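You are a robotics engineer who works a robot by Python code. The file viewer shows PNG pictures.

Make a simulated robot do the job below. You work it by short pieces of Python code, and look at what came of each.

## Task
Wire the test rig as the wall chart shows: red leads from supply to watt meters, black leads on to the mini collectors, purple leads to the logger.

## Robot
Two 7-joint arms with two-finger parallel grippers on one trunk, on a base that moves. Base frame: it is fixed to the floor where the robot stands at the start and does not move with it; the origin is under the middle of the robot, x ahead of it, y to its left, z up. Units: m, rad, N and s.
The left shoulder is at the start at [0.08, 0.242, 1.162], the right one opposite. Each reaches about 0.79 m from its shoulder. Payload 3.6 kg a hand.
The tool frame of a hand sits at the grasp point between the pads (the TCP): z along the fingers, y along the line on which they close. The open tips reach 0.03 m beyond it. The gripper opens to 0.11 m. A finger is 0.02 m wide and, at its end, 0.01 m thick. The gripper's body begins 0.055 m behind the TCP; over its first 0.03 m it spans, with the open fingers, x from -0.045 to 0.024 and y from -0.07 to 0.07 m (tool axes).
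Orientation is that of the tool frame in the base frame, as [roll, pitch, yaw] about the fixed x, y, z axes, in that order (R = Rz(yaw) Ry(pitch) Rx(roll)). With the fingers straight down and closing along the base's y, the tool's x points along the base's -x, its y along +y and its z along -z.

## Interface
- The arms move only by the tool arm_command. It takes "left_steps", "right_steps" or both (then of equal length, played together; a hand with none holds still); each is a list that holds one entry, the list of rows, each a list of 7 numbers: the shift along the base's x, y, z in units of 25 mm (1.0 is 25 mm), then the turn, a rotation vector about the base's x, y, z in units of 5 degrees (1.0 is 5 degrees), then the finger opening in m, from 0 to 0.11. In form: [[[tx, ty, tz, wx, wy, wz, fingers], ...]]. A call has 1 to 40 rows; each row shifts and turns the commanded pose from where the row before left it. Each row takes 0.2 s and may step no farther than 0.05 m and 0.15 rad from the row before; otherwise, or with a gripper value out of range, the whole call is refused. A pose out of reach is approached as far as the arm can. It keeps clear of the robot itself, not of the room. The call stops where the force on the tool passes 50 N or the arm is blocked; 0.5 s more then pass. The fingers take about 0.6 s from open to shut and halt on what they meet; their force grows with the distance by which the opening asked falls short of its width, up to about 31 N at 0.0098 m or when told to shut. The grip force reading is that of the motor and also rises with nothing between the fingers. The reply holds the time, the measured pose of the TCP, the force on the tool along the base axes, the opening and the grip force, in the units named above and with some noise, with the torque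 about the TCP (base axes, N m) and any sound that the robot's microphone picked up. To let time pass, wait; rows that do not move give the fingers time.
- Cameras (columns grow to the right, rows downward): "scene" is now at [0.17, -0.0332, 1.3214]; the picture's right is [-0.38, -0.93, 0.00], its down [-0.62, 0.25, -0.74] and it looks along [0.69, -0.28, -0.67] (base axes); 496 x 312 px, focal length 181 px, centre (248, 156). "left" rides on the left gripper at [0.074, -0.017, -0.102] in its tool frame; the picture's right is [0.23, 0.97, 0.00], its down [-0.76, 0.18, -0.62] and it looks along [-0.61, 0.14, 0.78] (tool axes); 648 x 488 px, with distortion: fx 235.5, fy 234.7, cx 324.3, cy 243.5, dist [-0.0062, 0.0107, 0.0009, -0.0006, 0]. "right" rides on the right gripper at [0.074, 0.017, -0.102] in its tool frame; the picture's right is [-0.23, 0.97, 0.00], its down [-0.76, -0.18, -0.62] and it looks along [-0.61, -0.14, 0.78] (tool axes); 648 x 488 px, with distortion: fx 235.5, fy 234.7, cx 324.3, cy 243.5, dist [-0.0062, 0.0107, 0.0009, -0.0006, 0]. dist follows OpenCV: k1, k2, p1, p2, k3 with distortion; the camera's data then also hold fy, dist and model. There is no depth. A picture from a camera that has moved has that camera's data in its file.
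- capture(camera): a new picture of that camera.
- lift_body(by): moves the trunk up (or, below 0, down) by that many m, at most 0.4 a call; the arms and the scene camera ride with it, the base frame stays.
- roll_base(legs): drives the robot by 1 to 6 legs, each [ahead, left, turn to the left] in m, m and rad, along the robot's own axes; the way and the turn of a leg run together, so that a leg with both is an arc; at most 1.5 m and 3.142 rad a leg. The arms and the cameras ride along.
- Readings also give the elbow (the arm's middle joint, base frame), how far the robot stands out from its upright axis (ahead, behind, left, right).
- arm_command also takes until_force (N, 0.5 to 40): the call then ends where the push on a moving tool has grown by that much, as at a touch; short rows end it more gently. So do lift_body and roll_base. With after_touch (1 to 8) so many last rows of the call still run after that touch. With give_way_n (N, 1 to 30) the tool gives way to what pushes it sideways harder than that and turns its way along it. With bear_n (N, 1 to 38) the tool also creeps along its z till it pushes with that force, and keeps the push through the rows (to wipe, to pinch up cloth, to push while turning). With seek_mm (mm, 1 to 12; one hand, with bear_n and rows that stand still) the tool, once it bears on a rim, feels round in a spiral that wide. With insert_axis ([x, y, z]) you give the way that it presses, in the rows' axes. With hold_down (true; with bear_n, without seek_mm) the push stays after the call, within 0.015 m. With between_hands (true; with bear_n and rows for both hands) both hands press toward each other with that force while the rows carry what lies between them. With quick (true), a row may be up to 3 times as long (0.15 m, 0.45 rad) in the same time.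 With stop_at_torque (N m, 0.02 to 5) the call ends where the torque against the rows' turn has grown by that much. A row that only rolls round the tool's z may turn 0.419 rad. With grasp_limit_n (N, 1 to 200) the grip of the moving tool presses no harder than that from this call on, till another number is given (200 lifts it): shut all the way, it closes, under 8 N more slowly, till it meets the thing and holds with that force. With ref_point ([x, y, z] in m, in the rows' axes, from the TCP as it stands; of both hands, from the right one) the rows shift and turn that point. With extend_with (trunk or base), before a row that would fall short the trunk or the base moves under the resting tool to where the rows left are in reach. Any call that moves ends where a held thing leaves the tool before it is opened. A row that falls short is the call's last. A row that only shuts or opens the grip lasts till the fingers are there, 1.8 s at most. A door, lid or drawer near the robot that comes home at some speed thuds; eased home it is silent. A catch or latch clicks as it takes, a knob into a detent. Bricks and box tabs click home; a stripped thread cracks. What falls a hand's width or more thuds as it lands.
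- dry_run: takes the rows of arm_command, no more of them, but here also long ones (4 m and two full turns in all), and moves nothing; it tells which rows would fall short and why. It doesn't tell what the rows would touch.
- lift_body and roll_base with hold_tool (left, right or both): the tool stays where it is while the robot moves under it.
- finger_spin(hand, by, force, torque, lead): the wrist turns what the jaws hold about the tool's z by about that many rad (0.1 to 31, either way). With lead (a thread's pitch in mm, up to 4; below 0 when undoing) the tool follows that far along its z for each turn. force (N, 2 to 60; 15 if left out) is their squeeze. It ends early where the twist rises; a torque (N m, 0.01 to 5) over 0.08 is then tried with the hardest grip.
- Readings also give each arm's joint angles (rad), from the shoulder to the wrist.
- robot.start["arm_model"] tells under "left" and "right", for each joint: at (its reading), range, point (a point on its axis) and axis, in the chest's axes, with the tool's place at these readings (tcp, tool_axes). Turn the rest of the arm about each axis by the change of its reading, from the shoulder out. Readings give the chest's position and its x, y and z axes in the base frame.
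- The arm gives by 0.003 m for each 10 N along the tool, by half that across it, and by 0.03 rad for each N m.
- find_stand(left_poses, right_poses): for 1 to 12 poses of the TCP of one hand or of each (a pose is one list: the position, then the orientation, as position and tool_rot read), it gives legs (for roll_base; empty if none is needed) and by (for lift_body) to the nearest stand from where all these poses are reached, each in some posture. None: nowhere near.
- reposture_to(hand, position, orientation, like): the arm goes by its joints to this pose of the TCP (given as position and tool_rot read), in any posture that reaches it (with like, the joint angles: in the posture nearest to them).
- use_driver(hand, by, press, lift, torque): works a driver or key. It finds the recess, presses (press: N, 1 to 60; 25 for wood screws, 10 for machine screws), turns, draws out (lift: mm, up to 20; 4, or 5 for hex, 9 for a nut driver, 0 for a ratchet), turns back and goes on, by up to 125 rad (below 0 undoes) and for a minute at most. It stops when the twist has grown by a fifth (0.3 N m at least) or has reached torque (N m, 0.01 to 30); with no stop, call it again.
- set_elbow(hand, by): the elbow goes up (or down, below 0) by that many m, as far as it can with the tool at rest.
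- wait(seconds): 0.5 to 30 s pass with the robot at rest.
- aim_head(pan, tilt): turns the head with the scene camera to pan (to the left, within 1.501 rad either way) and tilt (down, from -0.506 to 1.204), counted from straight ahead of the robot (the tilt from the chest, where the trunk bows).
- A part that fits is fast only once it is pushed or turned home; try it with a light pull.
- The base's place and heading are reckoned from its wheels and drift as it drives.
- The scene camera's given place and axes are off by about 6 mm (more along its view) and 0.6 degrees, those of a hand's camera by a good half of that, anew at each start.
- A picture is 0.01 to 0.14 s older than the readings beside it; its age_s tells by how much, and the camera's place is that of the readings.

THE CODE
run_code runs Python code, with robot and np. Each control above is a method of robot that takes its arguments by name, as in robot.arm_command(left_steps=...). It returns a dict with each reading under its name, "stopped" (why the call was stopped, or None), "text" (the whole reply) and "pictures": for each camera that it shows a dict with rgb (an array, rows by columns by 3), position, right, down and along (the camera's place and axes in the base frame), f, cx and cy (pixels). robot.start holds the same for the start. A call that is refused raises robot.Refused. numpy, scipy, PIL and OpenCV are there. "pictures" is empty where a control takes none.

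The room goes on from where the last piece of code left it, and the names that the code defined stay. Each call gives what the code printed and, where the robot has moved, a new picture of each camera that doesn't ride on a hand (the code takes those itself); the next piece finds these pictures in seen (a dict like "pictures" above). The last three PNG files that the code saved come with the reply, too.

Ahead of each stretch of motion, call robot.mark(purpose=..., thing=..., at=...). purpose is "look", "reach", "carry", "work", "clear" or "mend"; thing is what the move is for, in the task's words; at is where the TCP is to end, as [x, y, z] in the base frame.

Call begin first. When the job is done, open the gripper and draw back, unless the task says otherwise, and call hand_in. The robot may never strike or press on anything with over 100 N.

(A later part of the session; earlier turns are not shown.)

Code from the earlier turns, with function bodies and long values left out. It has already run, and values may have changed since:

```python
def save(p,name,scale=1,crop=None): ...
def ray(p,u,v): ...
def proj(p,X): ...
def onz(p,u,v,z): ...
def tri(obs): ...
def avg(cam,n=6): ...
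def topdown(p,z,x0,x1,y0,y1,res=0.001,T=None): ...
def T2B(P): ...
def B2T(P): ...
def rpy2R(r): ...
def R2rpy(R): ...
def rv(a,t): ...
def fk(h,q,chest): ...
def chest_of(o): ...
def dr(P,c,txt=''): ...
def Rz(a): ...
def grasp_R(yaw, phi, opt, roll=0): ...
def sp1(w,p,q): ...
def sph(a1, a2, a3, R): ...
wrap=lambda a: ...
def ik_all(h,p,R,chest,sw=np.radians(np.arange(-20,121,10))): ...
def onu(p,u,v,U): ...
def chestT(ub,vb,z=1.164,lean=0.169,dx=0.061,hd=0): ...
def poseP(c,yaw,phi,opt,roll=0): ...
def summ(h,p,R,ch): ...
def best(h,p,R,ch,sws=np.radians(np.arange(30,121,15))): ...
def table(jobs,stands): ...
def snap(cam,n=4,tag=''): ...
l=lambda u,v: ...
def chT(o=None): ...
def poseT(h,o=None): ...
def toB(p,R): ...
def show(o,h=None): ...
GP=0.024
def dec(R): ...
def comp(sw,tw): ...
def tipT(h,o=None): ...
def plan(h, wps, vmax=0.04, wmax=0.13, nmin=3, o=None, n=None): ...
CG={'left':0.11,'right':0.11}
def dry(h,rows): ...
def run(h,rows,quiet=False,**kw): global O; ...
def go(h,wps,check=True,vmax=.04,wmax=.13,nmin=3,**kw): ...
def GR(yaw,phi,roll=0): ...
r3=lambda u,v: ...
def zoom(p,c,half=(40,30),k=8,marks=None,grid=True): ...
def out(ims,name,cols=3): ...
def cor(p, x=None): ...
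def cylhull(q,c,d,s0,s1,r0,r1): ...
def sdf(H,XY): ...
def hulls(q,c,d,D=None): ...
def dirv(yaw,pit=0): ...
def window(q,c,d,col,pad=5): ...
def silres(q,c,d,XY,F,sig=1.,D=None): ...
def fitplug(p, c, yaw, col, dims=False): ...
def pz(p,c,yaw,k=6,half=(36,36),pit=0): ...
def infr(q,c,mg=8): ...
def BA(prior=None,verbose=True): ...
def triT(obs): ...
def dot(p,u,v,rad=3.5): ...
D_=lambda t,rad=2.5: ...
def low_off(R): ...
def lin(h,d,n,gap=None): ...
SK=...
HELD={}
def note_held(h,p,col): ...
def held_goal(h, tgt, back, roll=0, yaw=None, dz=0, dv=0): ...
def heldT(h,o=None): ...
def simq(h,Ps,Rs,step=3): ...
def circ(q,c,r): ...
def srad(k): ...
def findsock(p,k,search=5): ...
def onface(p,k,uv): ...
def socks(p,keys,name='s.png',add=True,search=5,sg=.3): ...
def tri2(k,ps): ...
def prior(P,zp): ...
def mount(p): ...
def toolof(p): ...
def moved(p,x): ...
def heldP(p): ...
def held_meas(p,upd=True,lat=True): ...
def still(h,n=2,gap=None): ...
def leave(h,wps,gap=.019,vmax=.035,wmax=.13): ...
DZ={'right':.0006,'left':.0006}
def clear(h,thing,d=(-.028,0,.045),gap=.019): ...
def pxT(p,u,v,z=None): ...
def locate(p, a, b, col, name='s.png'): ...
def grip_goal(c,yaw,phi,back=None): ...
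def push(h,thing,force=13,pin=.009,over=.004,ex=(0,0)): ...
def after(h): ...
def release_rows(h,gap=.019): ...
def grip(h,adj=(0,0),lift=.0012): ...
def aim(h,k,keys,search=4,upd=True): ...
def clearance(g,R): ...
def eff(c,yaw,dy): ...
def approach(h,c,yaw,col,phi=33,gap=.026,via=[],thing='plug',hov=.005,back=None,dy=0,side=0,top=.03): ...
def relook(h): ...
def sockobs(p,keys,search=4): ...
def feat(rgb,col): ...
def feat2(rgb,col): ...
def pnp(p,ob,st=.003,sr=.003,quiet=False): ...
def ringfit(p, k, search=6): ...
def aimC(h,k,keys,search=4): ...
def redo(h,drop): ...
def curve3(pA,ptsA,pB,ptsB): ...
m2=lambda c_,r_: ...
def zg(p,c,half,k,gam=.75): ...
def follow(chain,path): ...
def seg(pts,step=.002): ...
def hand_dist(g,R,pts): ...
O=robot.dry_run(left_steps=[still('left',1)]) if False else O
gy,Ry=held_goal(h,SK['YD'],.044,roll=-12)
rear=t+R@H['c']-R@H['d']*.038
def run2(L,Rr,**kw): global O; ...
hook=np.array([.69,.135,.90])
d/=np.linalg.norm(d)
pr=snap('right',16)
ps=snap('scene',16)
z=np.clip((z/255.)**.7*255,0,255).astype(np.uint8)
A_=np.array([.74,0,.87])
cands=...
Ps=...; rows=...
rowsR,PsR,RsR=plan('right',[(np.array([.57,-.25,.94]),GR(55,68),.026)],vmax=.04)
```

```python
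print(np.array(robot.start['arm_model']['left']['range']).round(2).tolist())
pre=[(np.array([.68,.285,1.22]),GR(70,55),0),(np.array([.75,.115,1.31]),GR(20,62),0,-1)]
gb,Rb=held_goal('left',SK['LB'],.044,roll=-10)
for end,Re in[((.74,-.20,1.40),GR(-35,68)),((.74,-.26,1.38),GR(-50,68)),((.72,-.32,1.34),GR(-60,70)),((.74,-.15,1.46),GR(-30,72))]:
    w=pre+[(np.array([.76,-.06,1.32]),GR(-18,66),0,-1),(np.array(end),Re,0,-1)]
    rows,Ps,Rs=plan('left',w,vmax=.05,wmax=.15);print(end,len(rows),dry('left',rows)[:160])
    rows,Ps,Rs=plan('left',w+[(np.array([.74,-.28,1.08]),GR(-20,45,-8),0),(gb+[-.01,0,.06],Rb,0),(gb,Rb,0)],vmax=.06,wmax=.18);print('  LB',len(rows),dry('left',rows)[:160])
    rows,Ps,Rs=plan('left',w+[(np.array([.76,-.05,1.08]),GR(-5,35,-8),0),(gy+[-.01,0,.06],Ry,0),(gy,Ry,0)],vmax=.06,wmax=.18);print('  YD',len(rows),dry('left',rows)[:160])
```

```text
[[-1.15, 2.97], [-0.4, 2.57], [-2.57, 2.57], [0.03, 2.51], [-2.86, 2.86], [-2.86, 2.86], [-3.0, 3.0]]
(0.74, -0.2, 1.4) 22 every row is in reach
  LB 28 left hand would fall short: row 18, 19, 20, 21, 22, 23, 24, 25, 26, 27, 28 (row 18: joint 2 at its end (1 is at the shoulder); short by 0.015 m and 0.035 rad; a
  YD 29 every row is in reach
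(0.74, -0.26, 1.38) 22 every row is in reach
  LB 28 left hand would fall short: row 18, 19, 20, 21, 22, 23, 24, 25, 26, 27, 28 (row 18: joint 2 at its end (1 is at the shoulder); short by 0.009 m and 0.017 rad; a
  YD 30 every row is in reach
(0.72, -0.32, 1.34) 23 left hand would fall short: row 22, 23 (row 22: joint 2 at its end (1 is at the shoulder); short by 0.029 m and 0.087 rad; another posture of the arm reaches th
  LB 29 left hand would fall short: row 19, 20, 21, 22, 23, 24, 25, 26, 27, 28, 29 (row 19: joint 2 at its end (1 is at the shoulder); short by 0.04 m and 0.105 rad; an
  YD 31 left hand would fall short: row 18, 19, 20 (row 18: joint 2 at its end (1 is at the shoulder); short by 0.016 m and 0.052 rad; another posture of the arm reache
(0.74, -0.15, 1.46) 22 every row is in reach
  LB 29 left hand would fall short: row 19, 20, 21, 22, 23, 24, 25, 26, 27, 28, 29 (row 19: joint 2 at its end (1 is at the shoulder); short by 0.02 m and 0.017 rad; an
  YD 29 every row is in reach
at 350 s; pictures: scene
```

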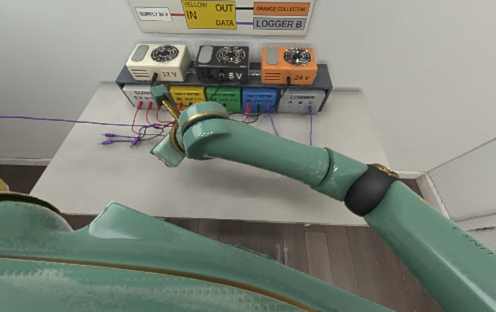

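```python
w=[(np.array([.67,.27,1.17]),GR(72,48),0),(np.array([.755,.11,1.225]),GR(25,52),0,-1),(np.array([.76,-.03,1.21]),GR(-12,56),0,-1)]
rows,Ps,Rs=plan('left',w,vmax=.035,wmax=.12);t_=dry('left',rows);print(len(rows),t_[:200])
G_=np.array([P+GP*R_[:,2] for P,R_ in zip(Ps,Rs)]);print(np.linalg.norm(G_-[.69,.125,.885],axis=1).round(3))
r2,P2_,R2_=plan('left',w+[(np.array([.74,-.20,1.40]),GR(-35,68),0,-1),(np.array([.76,-.05,1.08]),GR(-5,35,-8),0),(gy+[-.01,0,.06],Ry,0),(gy,Ry,0)],vmax=.06,wmax=.18);print(dry('left',r2)[:200])
if t_.startswith('every'):
    robot.mark(purpose='mend',thing='purple lead caught on a black lead',at=T2B(Ps[-1]).tolist())
    run2(rows,rowsR)
    pr=snap('right',6);ps=snap('scene',8);save(pr,'r.png',2);save(ps,'s.png',7,(80,60,260,180))
```

```text
21 every row is in reach
[0.352 0.349 0.342 0.334 0.329 0.325 0.322 0.321 0.32  0.322 0.326 0.332 0.337 0.342 0.346 0.348 0.351 0.355 0.359 0.363 0.366 0.367]
every row is in reach
t=354.7 stopped=None
 left T[ 0.741  -0.0267  1.2228] F[-0.2  0.9 -0.3] M[ 0.02 -0.03  0.01] gap 0.0101 grip 30.8 q[-0.41  2.12  1.13  2.32  1.72 -1.58 -1.28]
 | left joints allow a turn about the tool's z of: [1.745, -4.189] | right joints allow a turn about the tool's z of: [6.283, -2.269]
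t=354.7 stopped=None
 right T[ 0.5581 -0.2687  0.9488] F[-0.9  1.2 -1.3] M[-0.02 -0.02  0.01] gap 0.026 grip 0.0 q[ 0.92  0.94 -1.27  2.36  0.93 -0.52 -2.82]
 | left joints allow a turn about the tool's z of: [1.745, -4.189] | right joints allow a turn about the tool's z of: [6.283, -2.269]
at 355 s; pictures: scene, r.png, s.png
```

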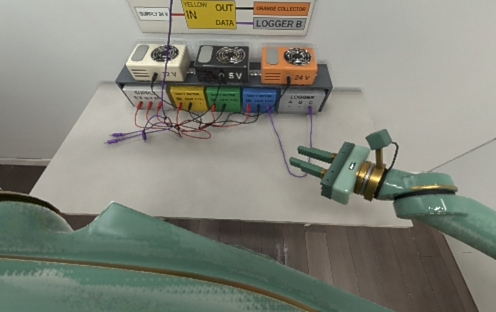

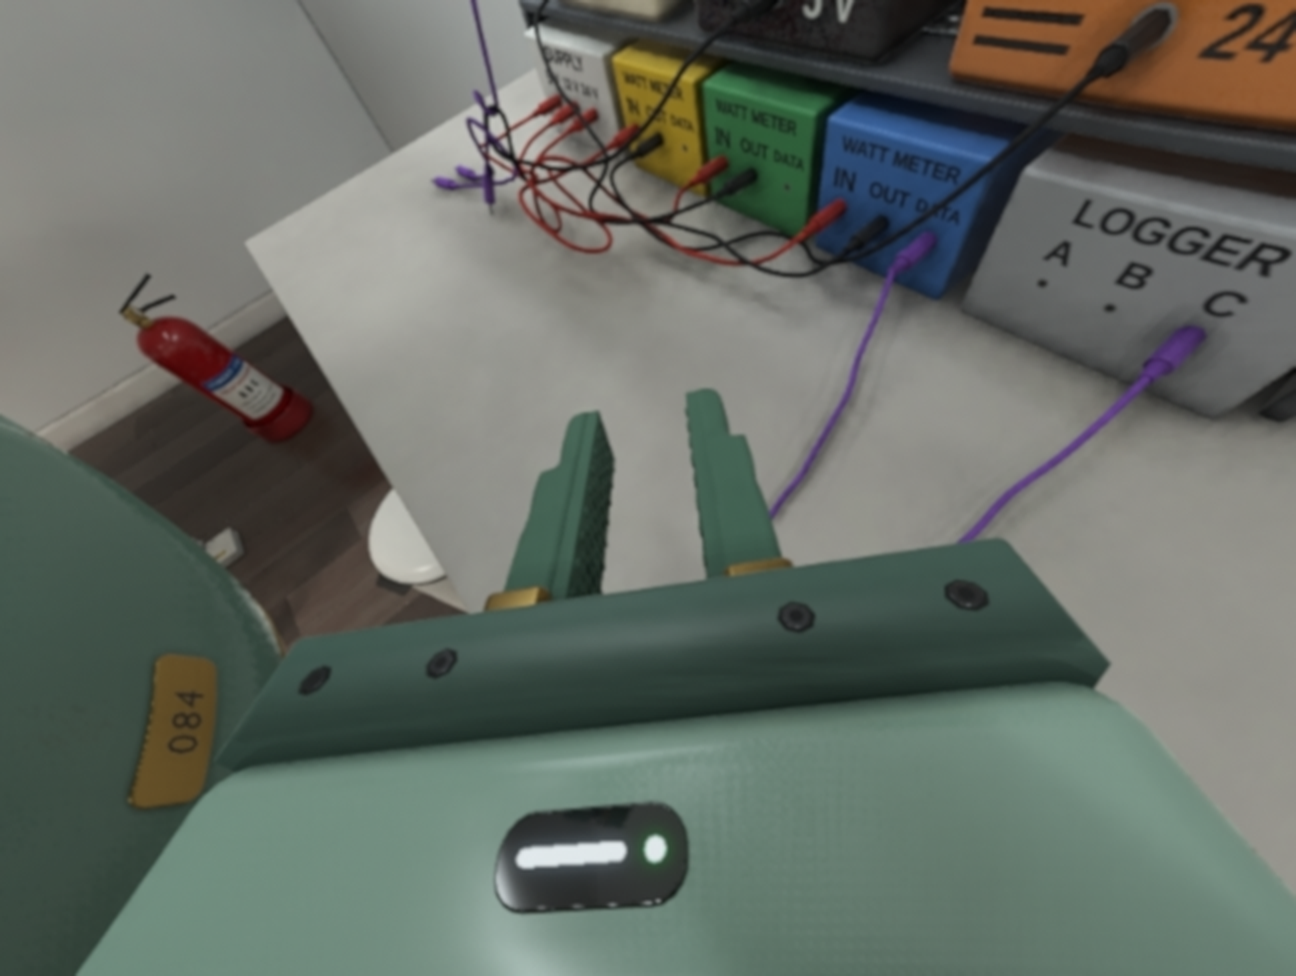

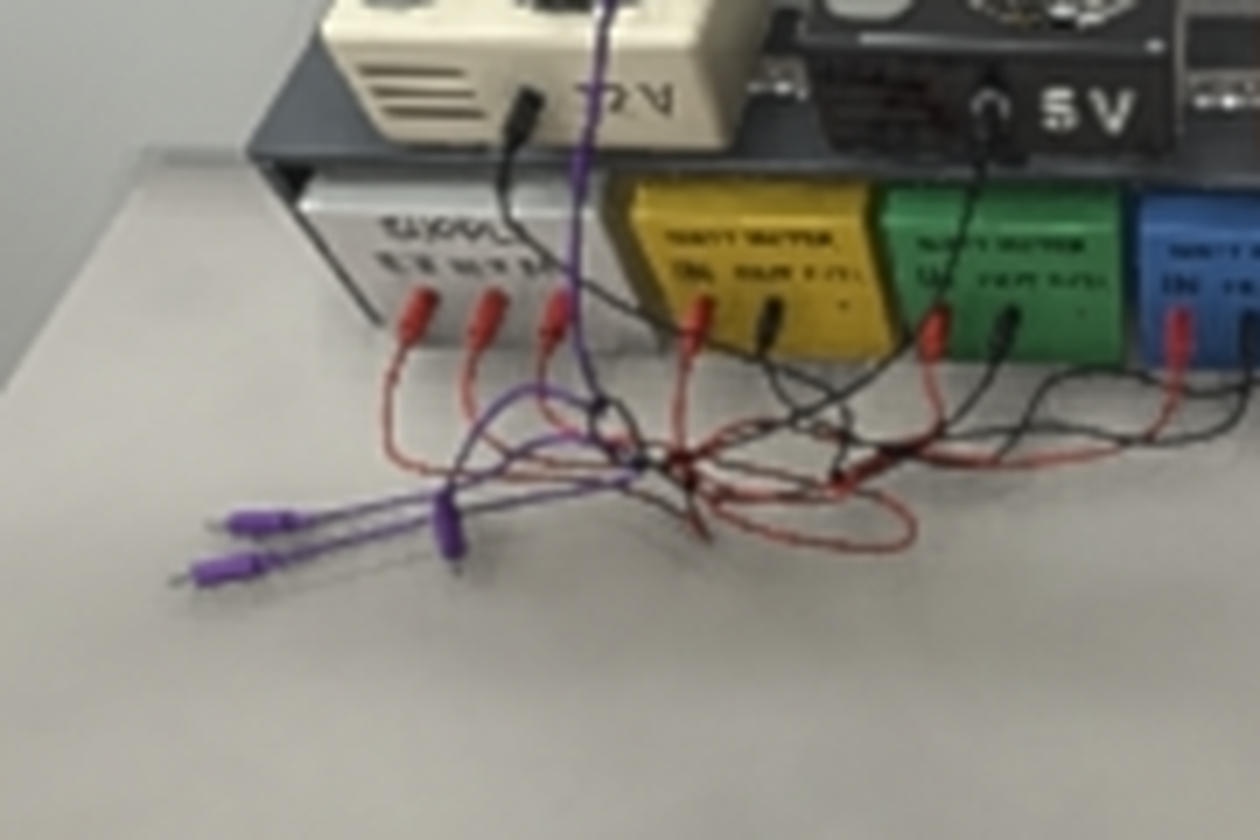

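```python
h='left';rows,Ps,Rs=plan(h,[(np.array([.74,-.20,1.39]),GR(-35,66),0,-1)],vmax=.02,wmax=.1);t_=dry(h,rows);print(len(rows),t_[:200])
if t_.startswith('every'):
    robot.mark(purpose='mend',thing='purple lead caught on a black lead',at=T2B(Ps[-1]).tolist());run(h,rows,until_force=2.5)
    pr=snap('right',6);ps=snap('scene',8);out([zoom(pr,(300,80),(110,80),5)],'r.png');save(ps,'s.png',6,(80,20,290,180))
```

```text
14 every row is in reach
t=364.3 stopped=stopped in row 13 (left hand): the force on the tool changed by as much as was asked; the commanded pose now lies on the row's line, as far along as the tool got
 left T[ 0.723  -0.171   1.3836] F[-0.2  2.  -2.3] M[ 0.02 -0.01  0.02] gap 0.01 grip 30.9 q[-0.43  2.48  1.42  1.86  1.87 -1.33 -1.69]
 | left joints allow a turn about the tool's z of: [1.396, -4.712] | stopped in row 13 (left hand): the force on the tool changed by as much as was asked; the commanded pose now lies on the row's line, as far along as the tool got
at 364 s; pictures: scene, r.png, s.png
```

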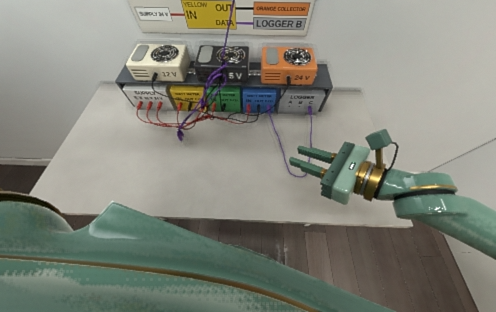

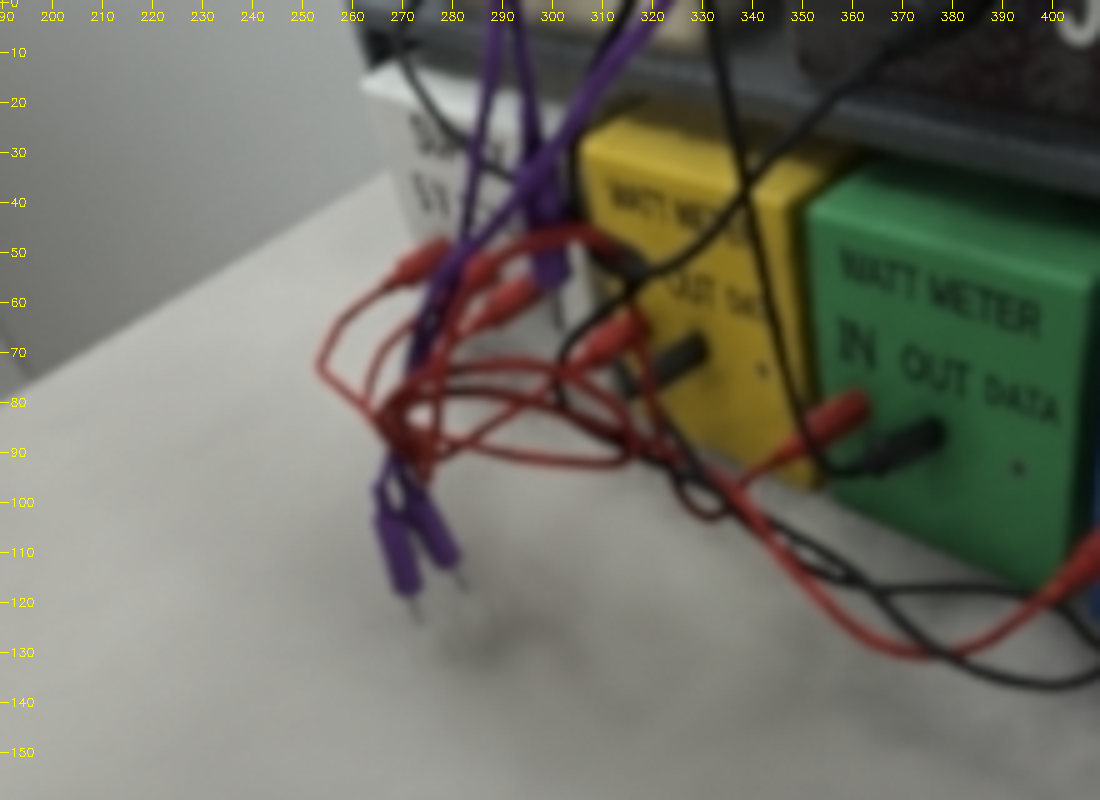

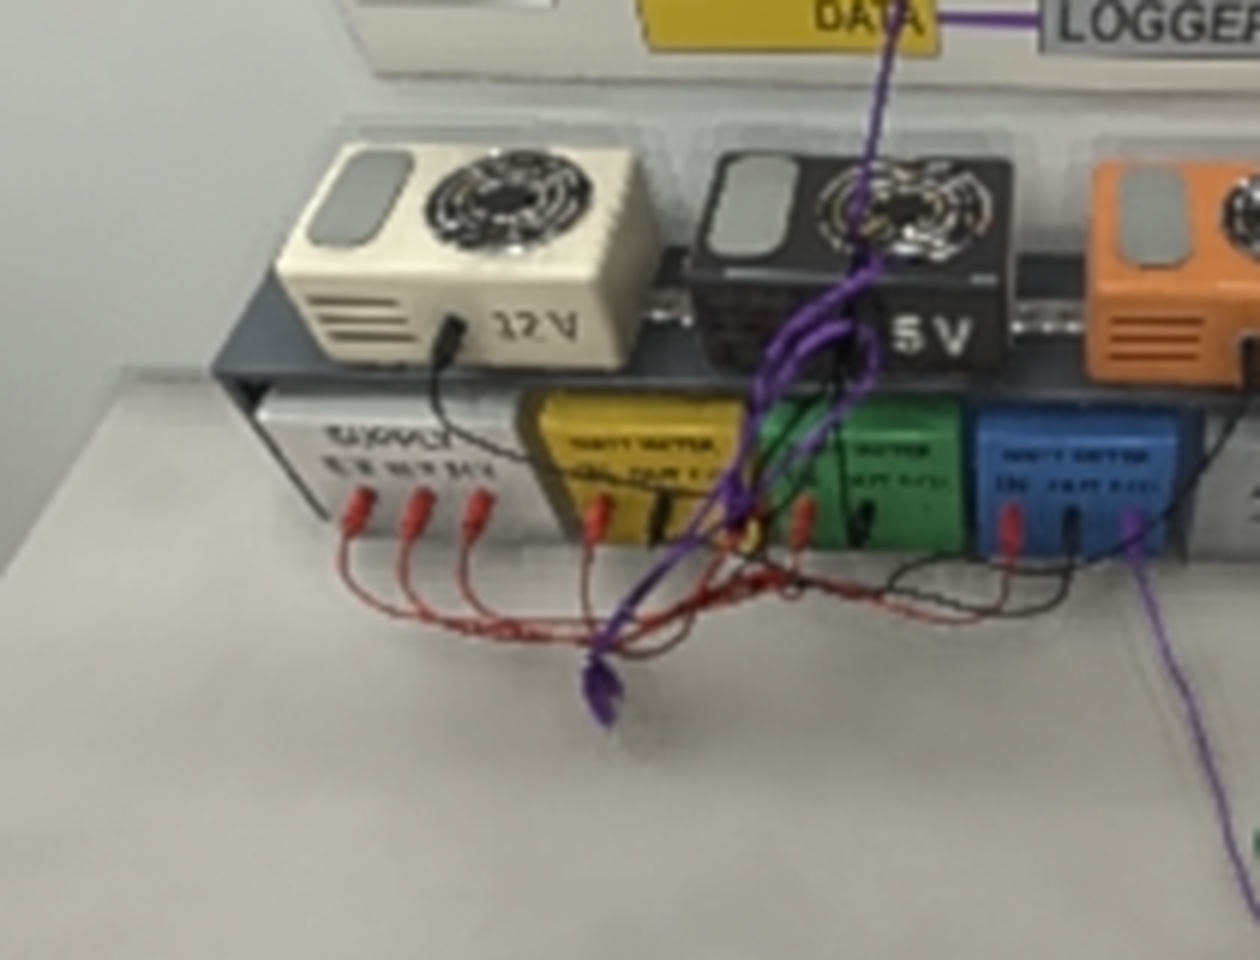

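```python
ps=snap('scene',16);pr=snap('right',8)
t,R=poseT('left');H=HELD['left'];rear=t+R@H['c']-R@H['d']*.038;qs=cor(ps);print(rear)
for z in np.arange(1.0,1.13,.02):
    P=onz(qs,223.5,64,z);print(P.round(3),np.linalg.norm(P-rear).round(3))
print('P2a',triT([(pr,300,55),(ps,202.5,107)]),'P1',triT([(pr,271,118),(ps,180,139)]),triT([(pr,279,112),(ps,181,137)]))
z=zoom(ps,(215,85),(36,40),12);z=np.clip((z/255.)**.6*255,0,255).astype(np.uint8);out([z],'s.png')
```

```text
[ 0.727  -0.1747  1.3559]
[ 0.8   -0.069  1.   ] 0.379
[ 0.77  -0.074  1.02 ] 0.353
[ 0.74  -0.079  1.04 ] 0.33
[ 0.711 -0.085  1.06 ] 0.31
[ 0.681 -0.09   1.08 ] 0.292
[ 0.651 -0.095  1.1  ] 0.278
[ 0.621 -0.101  1.12 ] 0.269
P2a (array([ 0.7249, -0.0085,  0.9186]), [np.float64(0.0017117329897636565), np.float64(0.001711732989763881)]) P1 (array([0.6826, 0.0764, 0.8214]), [np.float64(0.0007100996007750513), np.float64(0.0007100996007755105)]) (array([0.698 , 0.0774, 0.8188]), [np.float64(0.004132054266471788), np.float64(0.004132054266471718)])
at 364 s; pictures: s.png
```

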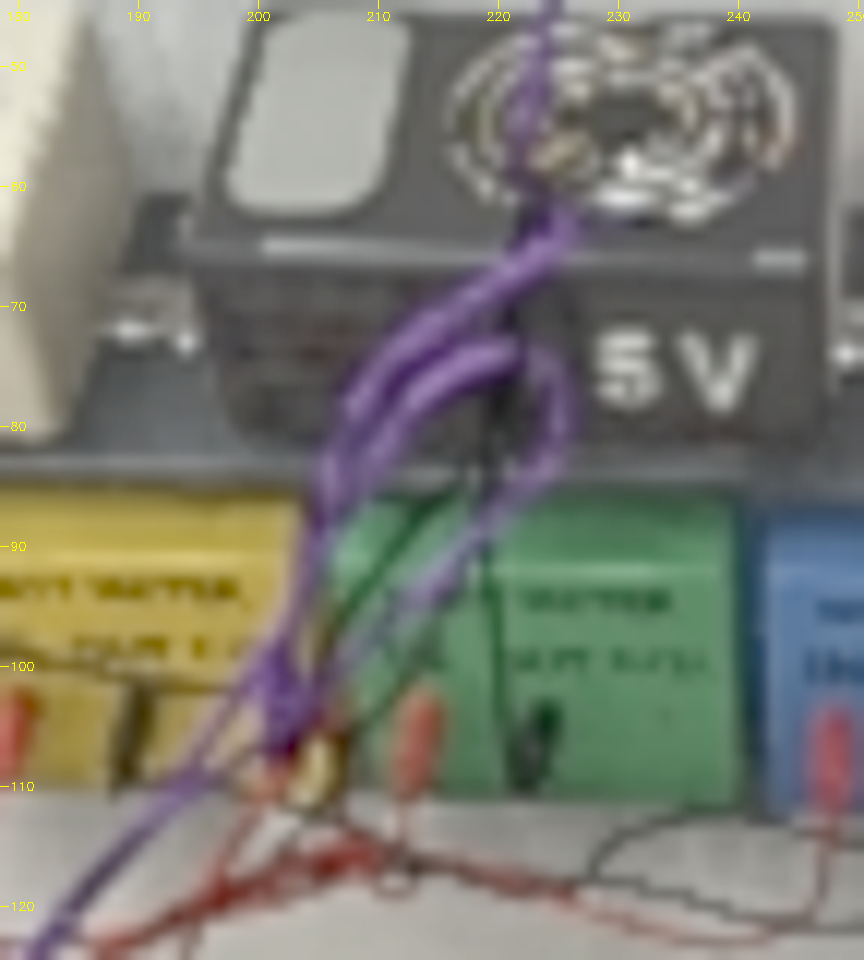

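```python
eye=np.array([.735,-.08,1.045]);d=eye-rear;d/=np.linalg.norm(d)
rows,Ps,Rs=plan('right',[(np.array([.675,-.16,1.01]),GR(68,82),.026)],vmax=.03);t_=dry('right',rows);print(len(rows),t_[:200])
if t_.startswith('every'):
    robot.mark(purpose='mend',thing='purple lead caught on a black lead',at=T2B(Ps[-1]).tolist())
    run2(lin('left',d*.015,3,0.),rows)
    pr=snap('right',12);ps=snap('scene',8);save(pr,'r.png',2);e_=proj(cor(pr),eye+[0,0,-.025]).ravel();print(e_)
    z=zoom(pr,e_,(70,60),8);out([np.clip((z/255.)**.7*255,0,255).astype(np.uint8)],'l.png')
```

```text
8 every row is in reach
t=366.3 stopped=None
 left T[ 0.7236 -0.1672  1.3697] F[-0.6  0.9 -0.9] M[ 0.   -0.01  0.03] gap 0.01 grip 30.2 q[-0.44  2.45  1.41  1.91  1.83 -1.31 -1.68]
 | left joints allow a turn about the tool's z of: [1.396, -4.712] | right joints allow a turn about the tool's z of: [6.283, -2.094]
t=366.3 stopped=None
 right T[ 0.6658 -0.181   1.0132] F[ 0.3 -0.1 -0.1] M[ 0.   -0.02 -0.02] gap 0.026 grip 0.0 q[ 1.61  0.53 -1.82  1.89  0.72  0.17 -2.6 ]
 | left joints allow a turn about the tool's z of: [1.396, -4.712] | right joints allow a turn about the tool's z of: [6.283, -2.094]
[349.4786 131.39  ]
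at 366 s; pictures: scene, r.png, l.png
```

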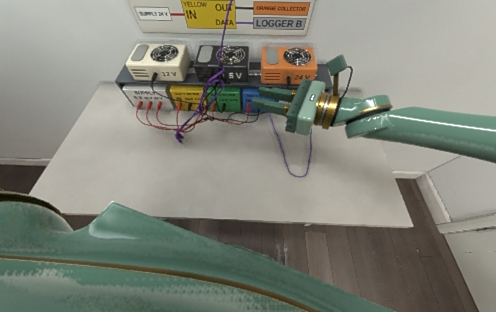

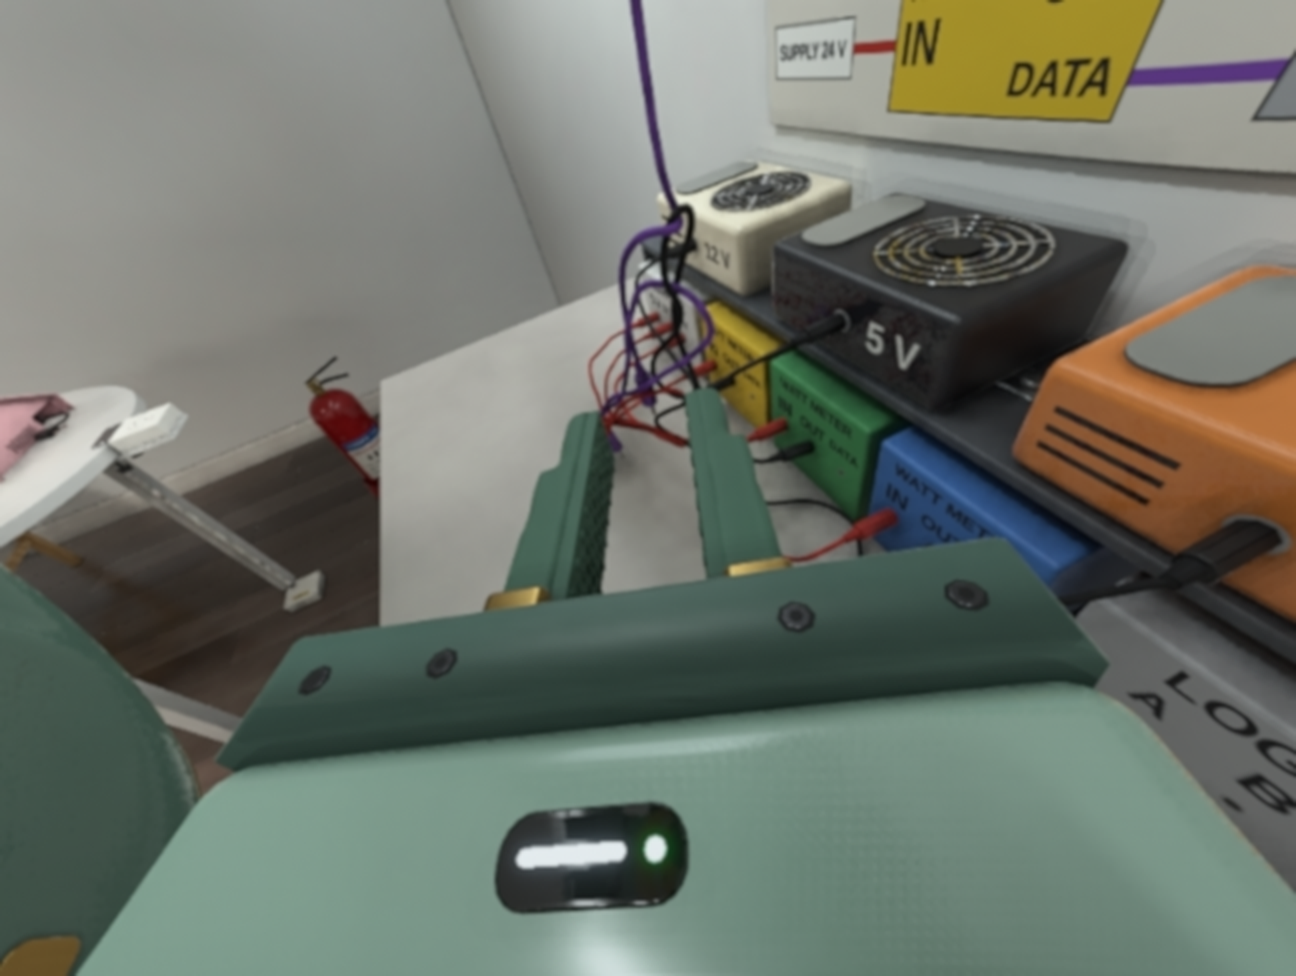

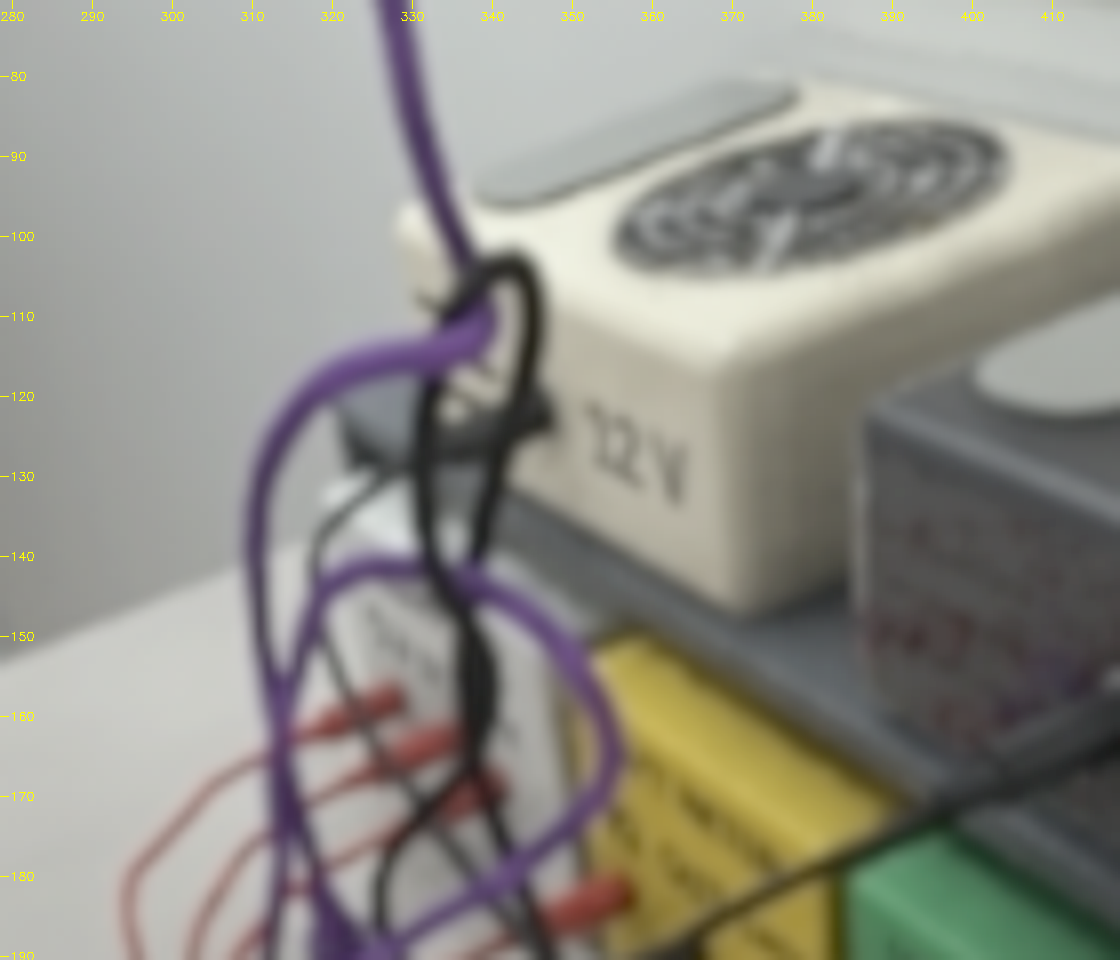

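```python
ps=snap('scene',16)
z=zoom(pr,(325,195),(50,45),11);out([np.clip((z/255.)**.7*255,0,255).astype(np.uint8)],'r.png')
z=zoom(ps,(195,105),(62,48),10);out([np.clip((z/255.)**.8*255,0,255).astype(np.uint8)],'s.png')
print(O['left_elbow'] if 'left_elbow' in O else [k_ for k_ in O])
```

```text
[0.589, 0.0443, 1.3737]
at 366 s; pictures: r.png, s.png
```

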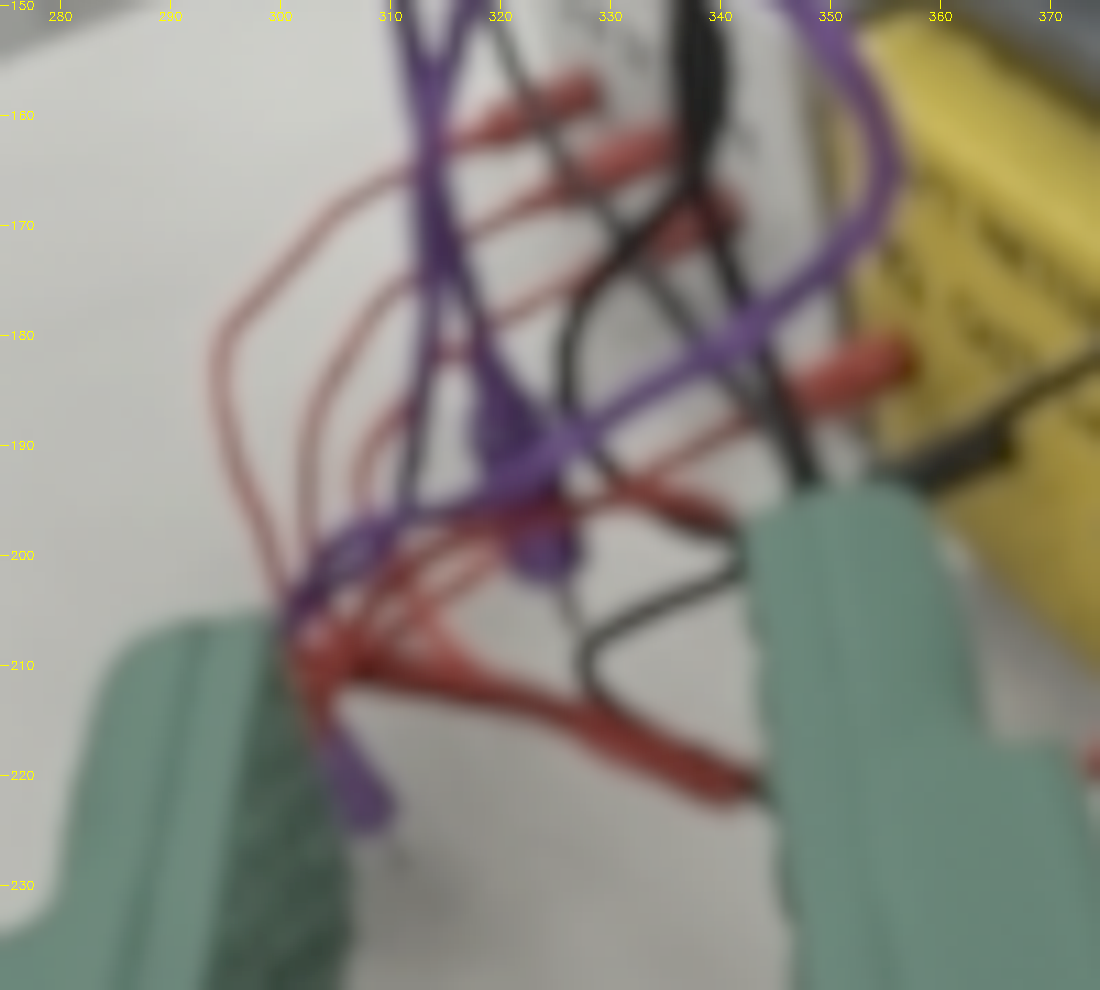

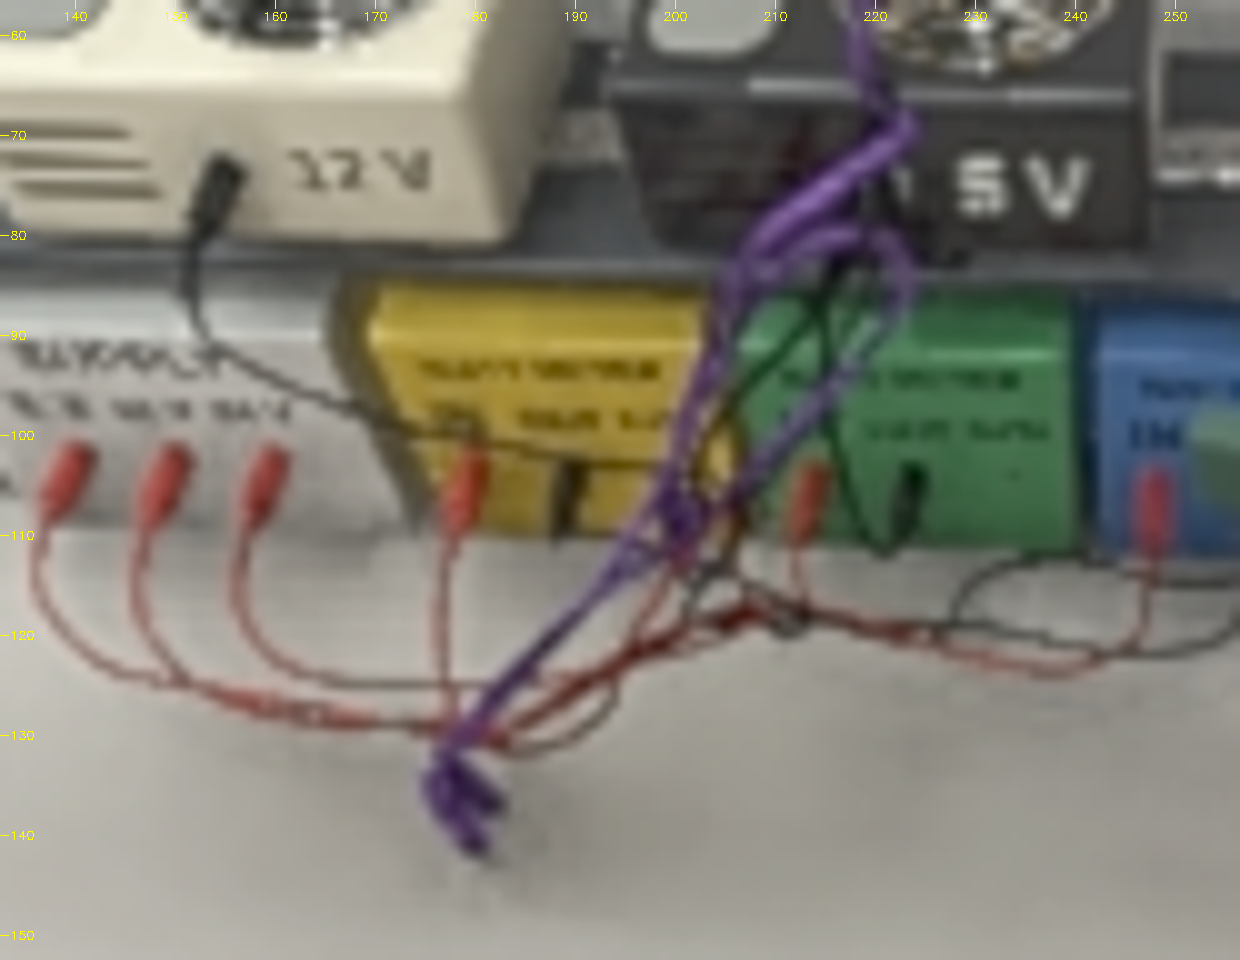

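```python
ga,Ra=held_goal('left',SK['LA'],.044,roll=-10,dz=DZ['left']+.0015);print(tipT('left')[0],ga)
s1=[(np.array([.67,-.165,1.325]),GR(-48,58),0),(np.array([.60,-.16,1.27]),GR(-60,48),0)]
s2=[(np.array([.57,-.24,1.12]),GR(-60,35),0)]
for nm,w in dict(s1=s1,s2=s1+s2,s3=s1+s2+[(np.array([.64,-.27,.96]),GR(-30,31,-10),0),(ga+[-.04,0,.02],Ra,0),(ga,Ra,0)]).items():
    rows,Ps,Rs=plan('left',w,vmax=.05,wmax=.15);print(nm,len(rows),dry('left',rows)[:260])
rowsR,PsR,RsR=plan('right',[(np.array([.64,-.32,1.0]),GR(58,68),.026),(np.array([.56,-.47,.95]),GR(45,50),.026)],vmax=.04);print(len(rowsR),dry('right',rowsR)[:200])
```

```text
[ 0.7416 -0.1793  1.3595] [ 0.765  -0.2698  0.8447]
s1 6 every row is in reach
s2 10 left hand would fall short: row 9, 10 (row 9: joint 2 at its end (1 is at the shoulder); short by 0.018 m and 0.017 rad; another posture of the arm reaches the last pose; with extend_with the robot looks for a place from which the rows are in reach)
s3 19 left hand would fall short: row 8, 9, 10, 11, 12, 13, 14, 15, 16 (row 8: joint 2 at its end (1 is at the shoulder); short by 0.009 m and 0.017 rad; the last pose is in reach with the trunk moved by -0.1 m; with extend_with the robot looks for a place from whic
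11 every row is in reach
at 366 s; pictures: scene
```

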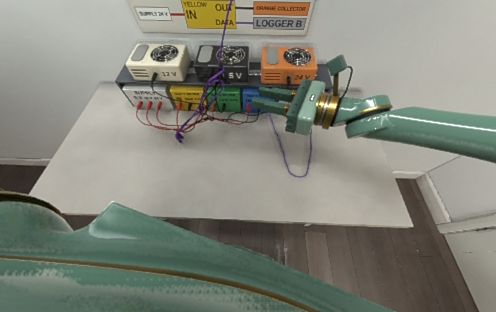

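```python
C_={
 'a':[(np.array([.66,-.15,1.32]),GR(-45,50),0),(np.array([.59,-.13,1.24]),GR(-50,30),0),(np.array([.59,-.16,1.10]),GR(-50,22),0),(np.array([.65,-.22,.96]),GR(-35,28,-10),0),(ga+[-.04,0.01,.02],Ra,0),(ga,Ra,0)],
 'b':[(np.array([.66,-.15,1.32]),GR(-55,55),0),(np.array([.59,-.14,1.24]),GR(-75,42),0),(np.array([.59,-.19,1.10]),GR(-75,35),0),(np.array([.66,-.24,.96]),GR(-45,31,-10),0),(ga+[-.04,0.01,.02],GR(-8,31,-10),0),(ga,Ra,0)],
 'c':[(np.array([.66,-.15,1.32]),GR(-35,50,-10),0),(np.array([.59,-.13,1.24]),GR(-35,28,-20),0),(np.array([.60,-.16,1.10]),GR(-25,15,-25),0),(np.array([.67,-.22,.96]),GR(-10,22,-22),0),(ga+[-.04,0.01,.02],GR(0,30,-12),0),(ga,Ra,0)]}
for nm,w in C_.items():
    rows,Ps,Rs=plan('left',w,vmax=.05,wmax=.15);print(nm,len(rows),dry('left',rows)[:260])
```

```text
a 19 left hand would fall short: row 12, 13, 14, 15, 16, 17, 18 (row 12: joint 1, 2 at its end (1 is at the shoulder); short by 0.013 m and 0.035 rad; the last pose is in reach with the trunk moved by -0.1 m; with extend_with the robot looks for a place from which 
b 21 left hand would fall short: row 14, 15, 16, 17, 18, 19, 20 (row 14: joint 1, 2 at its end (1 is at the shoulder); short by 0.011 m and 0.052 rad; the last pose is in reach with the trunk moved by -0.1 m; with extend_with the robot looks for a place from which 
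c 17 left hand would fall short: row 13, 14, 15, 16 (row 13: joint 1, 2 at its end (1 is at the shoulder); short by 0.035 m and 0.087 rad; the last pose is in reach with the trunk moved by -0.1 m; with extend_with the robot looks for a place from which the rows are
at 366 s; pictures: scene
```

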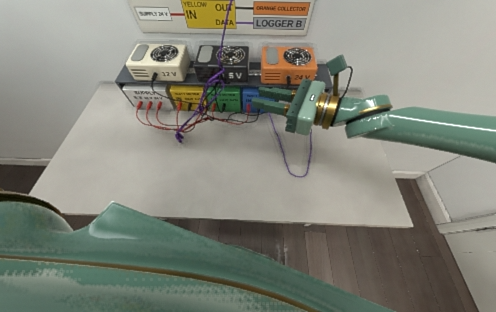

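```python
gg,Rg=held_goal('left',SK['GD'],.044,roll=-10,dz=DZ['left']+.0015)
C_={
 'a':[(np.array([.66,-.15,1.32]),GR(-45,50),0),(np.array([.59,-.13,1.24]),GR(-50,30),0),(np.array([.59,-.15,1.10]),GR(-45,20),0),(np.array([.65,-.13,.96]),GR(-25,22,-10),0),(gg+[-.04,-.01,.025],GR(-3,28,-10),0),(gg,Rg,0)],
 'b':[(np.array([.66,-.15,1.32]),GR(-35,48),0),(np.array([.59,-.12,1.24]),GR(-25,20),0),(np.array([.60,-.13,1.10]),GR(-15,8),0),(np.array([.66,-.12,.96]),GR(-5,15,-10),0),(gg+[-.04,-.01,.025],GR(0,27,-10),0),(gg,Rg,0)]}
for nm,w in C_.items():
    rows,Ps,Rs=plan('left',w,vmax=.05,wmax=.15);print(nm,len(rows),dry('left',rows)[:260])
for g_,R_ in[tipT('left'),(np.array([.59,-.13,1.24]),GR(-50,30)),(np.array([.59,-.16,1.10]),GR(-50,22)),(gg,Rg),(ga,Ra)]:
    print(g_.round(2))
    for x in ik_all('left',g_-GP*R_[:,2],R_,chT(),np.radians(np.arange(30,181,20))):
        if x[2]>-.05: print('   ',round(np.degrees(x[0])),x[1].round(2),round(x[2],2))
```

```text
a 17 every row is in reach
b 17 every row is in reach
[ 0.74 -0.18  1.36]
    50 [ 1.85  0.34 -0.6   1.9   1.86 -2.5  -1.39] 0.36
    70 [ 2.05  0.54 -0.9   1.9   1.81 -2.08 -1.51] 0.61
    70 [ 2.05  0.54 -0.9   1.9  -2.74  2.08  0.23] 0.12
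    90 [ 2.35  0.67 -1.29  1.9   1.81 -1.69 -1.59] 0.61
    90 [ 2.35  0.67 -1.29  1.9  -2.36  1.69  0.52] 0.5
    90 [-0.79  2.47  1.85  1.9   1.81 -1.69 -1.59] 0.09
    90 [-0.79  2.47  1.85  1.9  -2.36  1.69  0.52] 0.09
    110 [ 2.7   0.68 -1.73  1.9   1.84 -1.32 -1.68] 0.27
    110 [ 2.7   0.68 -1.73  1.9  -2.05  1.32  0.72] 0.27
    110 [-0.44  2.46  1.42  1.9   1.84 -1.32 -1.68] 0.11
    110 [-0.44  2.46  1.42  1.9  -2.05  1.32  0.72] 0.11
    130 [-0.13  2.55  1.01  1.9   1.91 -0.97 -1.79] 0.01
    130 [-0.13  2.55  1.01  1.9  -1.74  0.97  0.84] 0.01
[ 0.59 -0.13  1.24]
    70 [ 2.01  0.57 -0.8   2.15  2.83 -2.51 -1.05] 0.04
    70 [ 2.01  0.57 -0.8   2.15 -2.3   2.51  0.1 ] 0.35
    90 [ 2.32  0.73 -1.18  2.15  2.62 -2.   -1.48] 0.24
    90 [ 2.32  0.73 -1.18  2.15 -1.85  2.    0.33] 0.36
    90 [-0.82  2.41  1.97  2.15  2.62 -2.   -1.48] 0.16
    90 [-0.82  2.41  1.97  2.15 -1.85  2.    0.33] 0.16
    110 [ 2.73  0.78 -1.64  2.15  2.6  -1.61 -1.81] 0.24
    110 [ 2.73  0.78 -1.64  2.15 -1.51  1.61  0.37] 0.24
    110 [-0.41  2.36  1.5   2.15  2.6  -1.61 -1.81] 0.2
    110 [-0.41  2.36  1.5   2.15 -1.51  1.61  0.37] 0.2
    130 [-0.03  2.45  1.06  2.15  2.69 -1.29 -2.13] 0.12
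    130 [-0.03  2.45  1.06  2.15 -1.17  1.29  0.29] 0.12
[ 0.59 -0.16  1.1 ]
    70 [ 1.68  0.5  -0.96  2.33  2.51 -2.45 -1.02] 0.18
    70 [ 1.68  0.5  -0.96  2.33 -2.52  2.45  0.23] 0.18
    90 [ 2.01  0.63 -1.3   2.33  2.3  -1.91 -1.36] 0.18
    90 [ 2.01  0.63 -1.3   2.33 -2.08  1.91  0.54] 0.18
    90 [-1.13  2.51  1.85  2.33  2.3  -1.91 -1.36] 0.02
    90 [-1.13  2.51  1.85  2.33 -2.08  1.91  0.54] 0.02
    110 [ 2.39  0.66 -1.69  2.33  2.23 -1.48 -1.61] 0.18
    110 [ 2.39  0.66 -1.69  2.33 -1.77  1.48  0.68] 0.18
    110 [-0.75  2.49  1.45  2.33  2.23 -1.48 -1.61] 0.08
    110 [-0.75  2.49  1.45  2.33 -1.77  1.48  0.68] 0.08
    130 [ 2.75  0.56 -2.06  2.33  2.26 -1.09 -1.86] 0.18
    130 [ 2.75  0.56 -2.06  2.33 -1.47  1.09  0.7 ] 0.18
[ 0.76 -0.08  0.84]
    30 [ 0.48  0.39 -0.44  2.08  0.92 -2.06 -1.54] 0.43
    30 [ 0.48  0.39 -0.44  2.08  2.67  2.06  0.21] 0.19
    50 [ 0.66  0.64 -0.73  2.08  1.02 -1.92 -1.32] 0.43
    70 [ 0.97  0.81 -1.13  2.08  1.07 -1.73 -1.13] 0.43
    90 [ 1.4   0.86 -1.65  2.08  1.08 -1.5  -0.96] 0.43
    110 [ 1.8   0.77 -2.14  2.08  1.05 -1.26 -0.79] 0.43
    110 [ 1.8   0.77 -2.14  2.08 -2.79  1.26  1.66] 0.07
    130 [ 2.07  0.57 -2.5   2.08  0.96 -1.01 -0.57] 0.06
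    130 [ 2.07  0.57 -2.5   2.08 -2.72  1.01  2.03] 0.06
[ 0.76 -0.27  0.84]
    30 [ 0.83  0.04 -0.83  1.6   0.76 -2.01 -1.3 ] 0.44
    30 [ 0.83  0.04 -0.83  1.6   2.57  2.01  0.51] 0.3
    50 [ 1.03  0.18 -1.11  1.6   0.97 -1.93 -1.09] 0.58
    50 [ 1.03  0.18 -1.11  1.6   2.85  1.93  0.8 ] 0.01
    70 [ 1.26  0.25 -1.41  1.6   1.12 -1.77 -0.93] 0.66
    90 [ 1.51  0.25 -1.73  1.6   1.22 -1.56 -0.81] 0.66
    90 [ 1.51  0.25 -1.73  1.6  -2.84  1.56  1.41] 0.02
    110 [ 1.75  0.18 -2.03  1.6   1.3  -1.32 -0.72] 0.53
    110 [ 1.75  0.18 -2.03  1.6  -2.58  1.32  1.68] 0.28
    130 [ 1.95  0.04 -2.31  1.6   1.36 -1.05 -0.64] 0.26
    130 [ 1.95  0.04 -2.31  1.6  -2.34  1.05  1.93] 0.26
    150 [ 2.1  -0.14 -2.55  1.6   1.4  -0.77 -0.57] 0.01
    150 [ 2.1  -0.14 -2.55  1.6  -2.14  0.77  2.17] 0.01
at 366 s; pictures: scene
```

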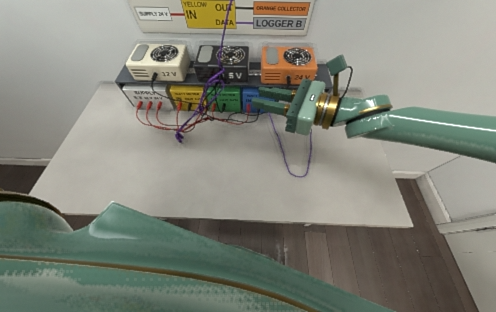

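```python
for roll in(-15,-5):
    gy,Ry=held_goal('left',SK['YD'],.044,roll=roll,dz=DZ['left']+.0015);gyF,_=held_goal('left',SK['YD'],-.006,roll=roll)
    w=[(np.array([.66,-.16,1.32]),GR(-45,50),0),(np.array([.58,-.14,1.23]),GR(-50,28),0),(np.array([.58,-.12,1.10]),GR(-40,16),0),(np.array([.66,-.03,.96]),GR(-15,18,roll),0),(gy+[-.04,-.01,.03],GR(-3,28,roll),0),(gy,Ry,0),(gyF,Ry,0)]
    rows,Ps,Rs=plan('left',w,vmax=.04,wmax=.15);print(roll,len(rows),dry('left',rows)[:260],clearance(gyF,Ry),hand_dist(gyF,Ry,np.vstack([seg([SK[k_],SK[k_]-[.04,0,0]]) for k_ in('Cc','Ck')])).round(3))
    for x in ik_all('left',gyF-GP*Ry[:,2],Ry,chT(),np.radians(np.arange(100,181,10))):
        if x[1][1]>1.57 and x[1][5]<0: print('   ',round(np.degrees(x[0])),x[1].round(2),round(x[2],2))
```

```text
-15 21 every row is in reach [0.0295, 0.0453, 0.0113, 0.0698] 0.039
    120 [-1.09  2.08  0.67  1.99  0.9  -0.73 -1.14] 0.06
    130 [-0.96  2.2   0.45  1.99  0.77 -0.62 -0.95] 0.2
    140 [-0.88  2.34  0.29  1.99  0.6  -0.53 -0.7 ] 0.23
    150 [-0.83  2.47  0.16  1.99  0.36 -0.47 -0.38] 0.09
-5 21 every row is in reach [0.0365, 0.0469, 0.0189, 0.0818] 0.033
    120 [-1.12  2.17  0.72  1.99  1.02 -0.97 -1.13] 0.04
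    130 [-0.98  2.29  0.51  1.99  0.96 -0.84 -1.  ] 0.17
    140 [-0.9   2.42  0.35  1.99  0.87 -0.72 -0.85] 0.15
    150 [-0.85  2.55  0.21  1.99  0.74 -0.62 -0.66] 0.01
at 366 s; pictures: scene
```

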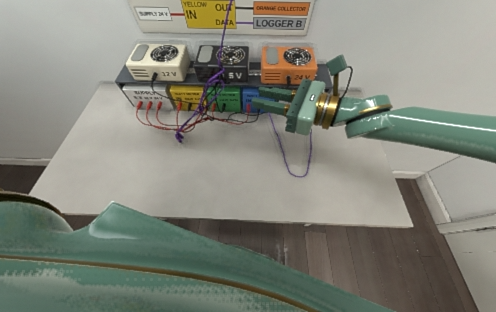

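```python
w=[(np.array([.66,-.165,1.335]),GR(-45,50),0),(np.array([.565,-.15,1.28]),GR(-55,30),0)]
rows,Ps,Rs=plan('left',w,vmax=.02,wmax=.1);t_=dry('left',rows);print(len(rows),t_[:200])
r2,_,_=plan('left',w+[(np.array([.58,-.12,1.10]),GR(-40,16),0),(np.array([.66,-.03,.96]),GR(-15,18,-8),0),(gy+[-.04,-.01,.03],GR(-3,28,-5),0),(gy,Ry,0)],vmax=.05,wmax=.15);print(dry('left',r2)[:200])
rowsR,PsR,RsR=plan('right',[(np.array([.62,-.27,.985]),GR(62,68),.026),(np.array([.575,-.30,.95]),GR(58,52),.026)],vmax=.03);t2=dry('right',rowsR);print(len(rowsR),t2[:200])
if t_.startswith('every') and t2.startswith('every'):
    robot.mark(purpose='carry',thing='purple lead to yellow watt meter DATA',at=T2B(Ps[-1]).tolist())
    run2(rows,rowsR)
    pr=snap('right',6);ps=snap('scene',8);out([zoom(pr,(300,100),(120,95),5)],'r.png');save(ps,'s.png',7,(120,70,300,200))
```

```text
12 every row is in reach
every row is in reach
9 every row is in reach
t=369.1 stopped=None
 left T[ 0.5581 -0.1404  1.2998] F[ 0.5  0.7 -1. ] M[-0.02 -0.03 -0.02] gap 0.01 grip 31.4 q[-0.31  2.44  1.49  2.04  2.72 -1.6  -1.91]
 | left joints allow a turn about the tool's z of: [1.571, -5.236] | right joints allow a turn about the tool's z of: [5.934, -1.92]
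t=369.1 stopped=None
 right T[ 0.5641 -0.3169  0.9632] F[-0.4  0.5 -1.2] M[0.   0.01 0.03] gap 0.026 grip 0.0 q[ 2.17  0.83 -2.41  2.34  0.72 -0.15 -2.3 ]
 | left joints allow a turn about the tool's z of: [1.571, -5.236] | right joints allow a turn about the tool's z of: [5.934, -1.92]
at 369 s; pictures: scene, r.png, s.png
```

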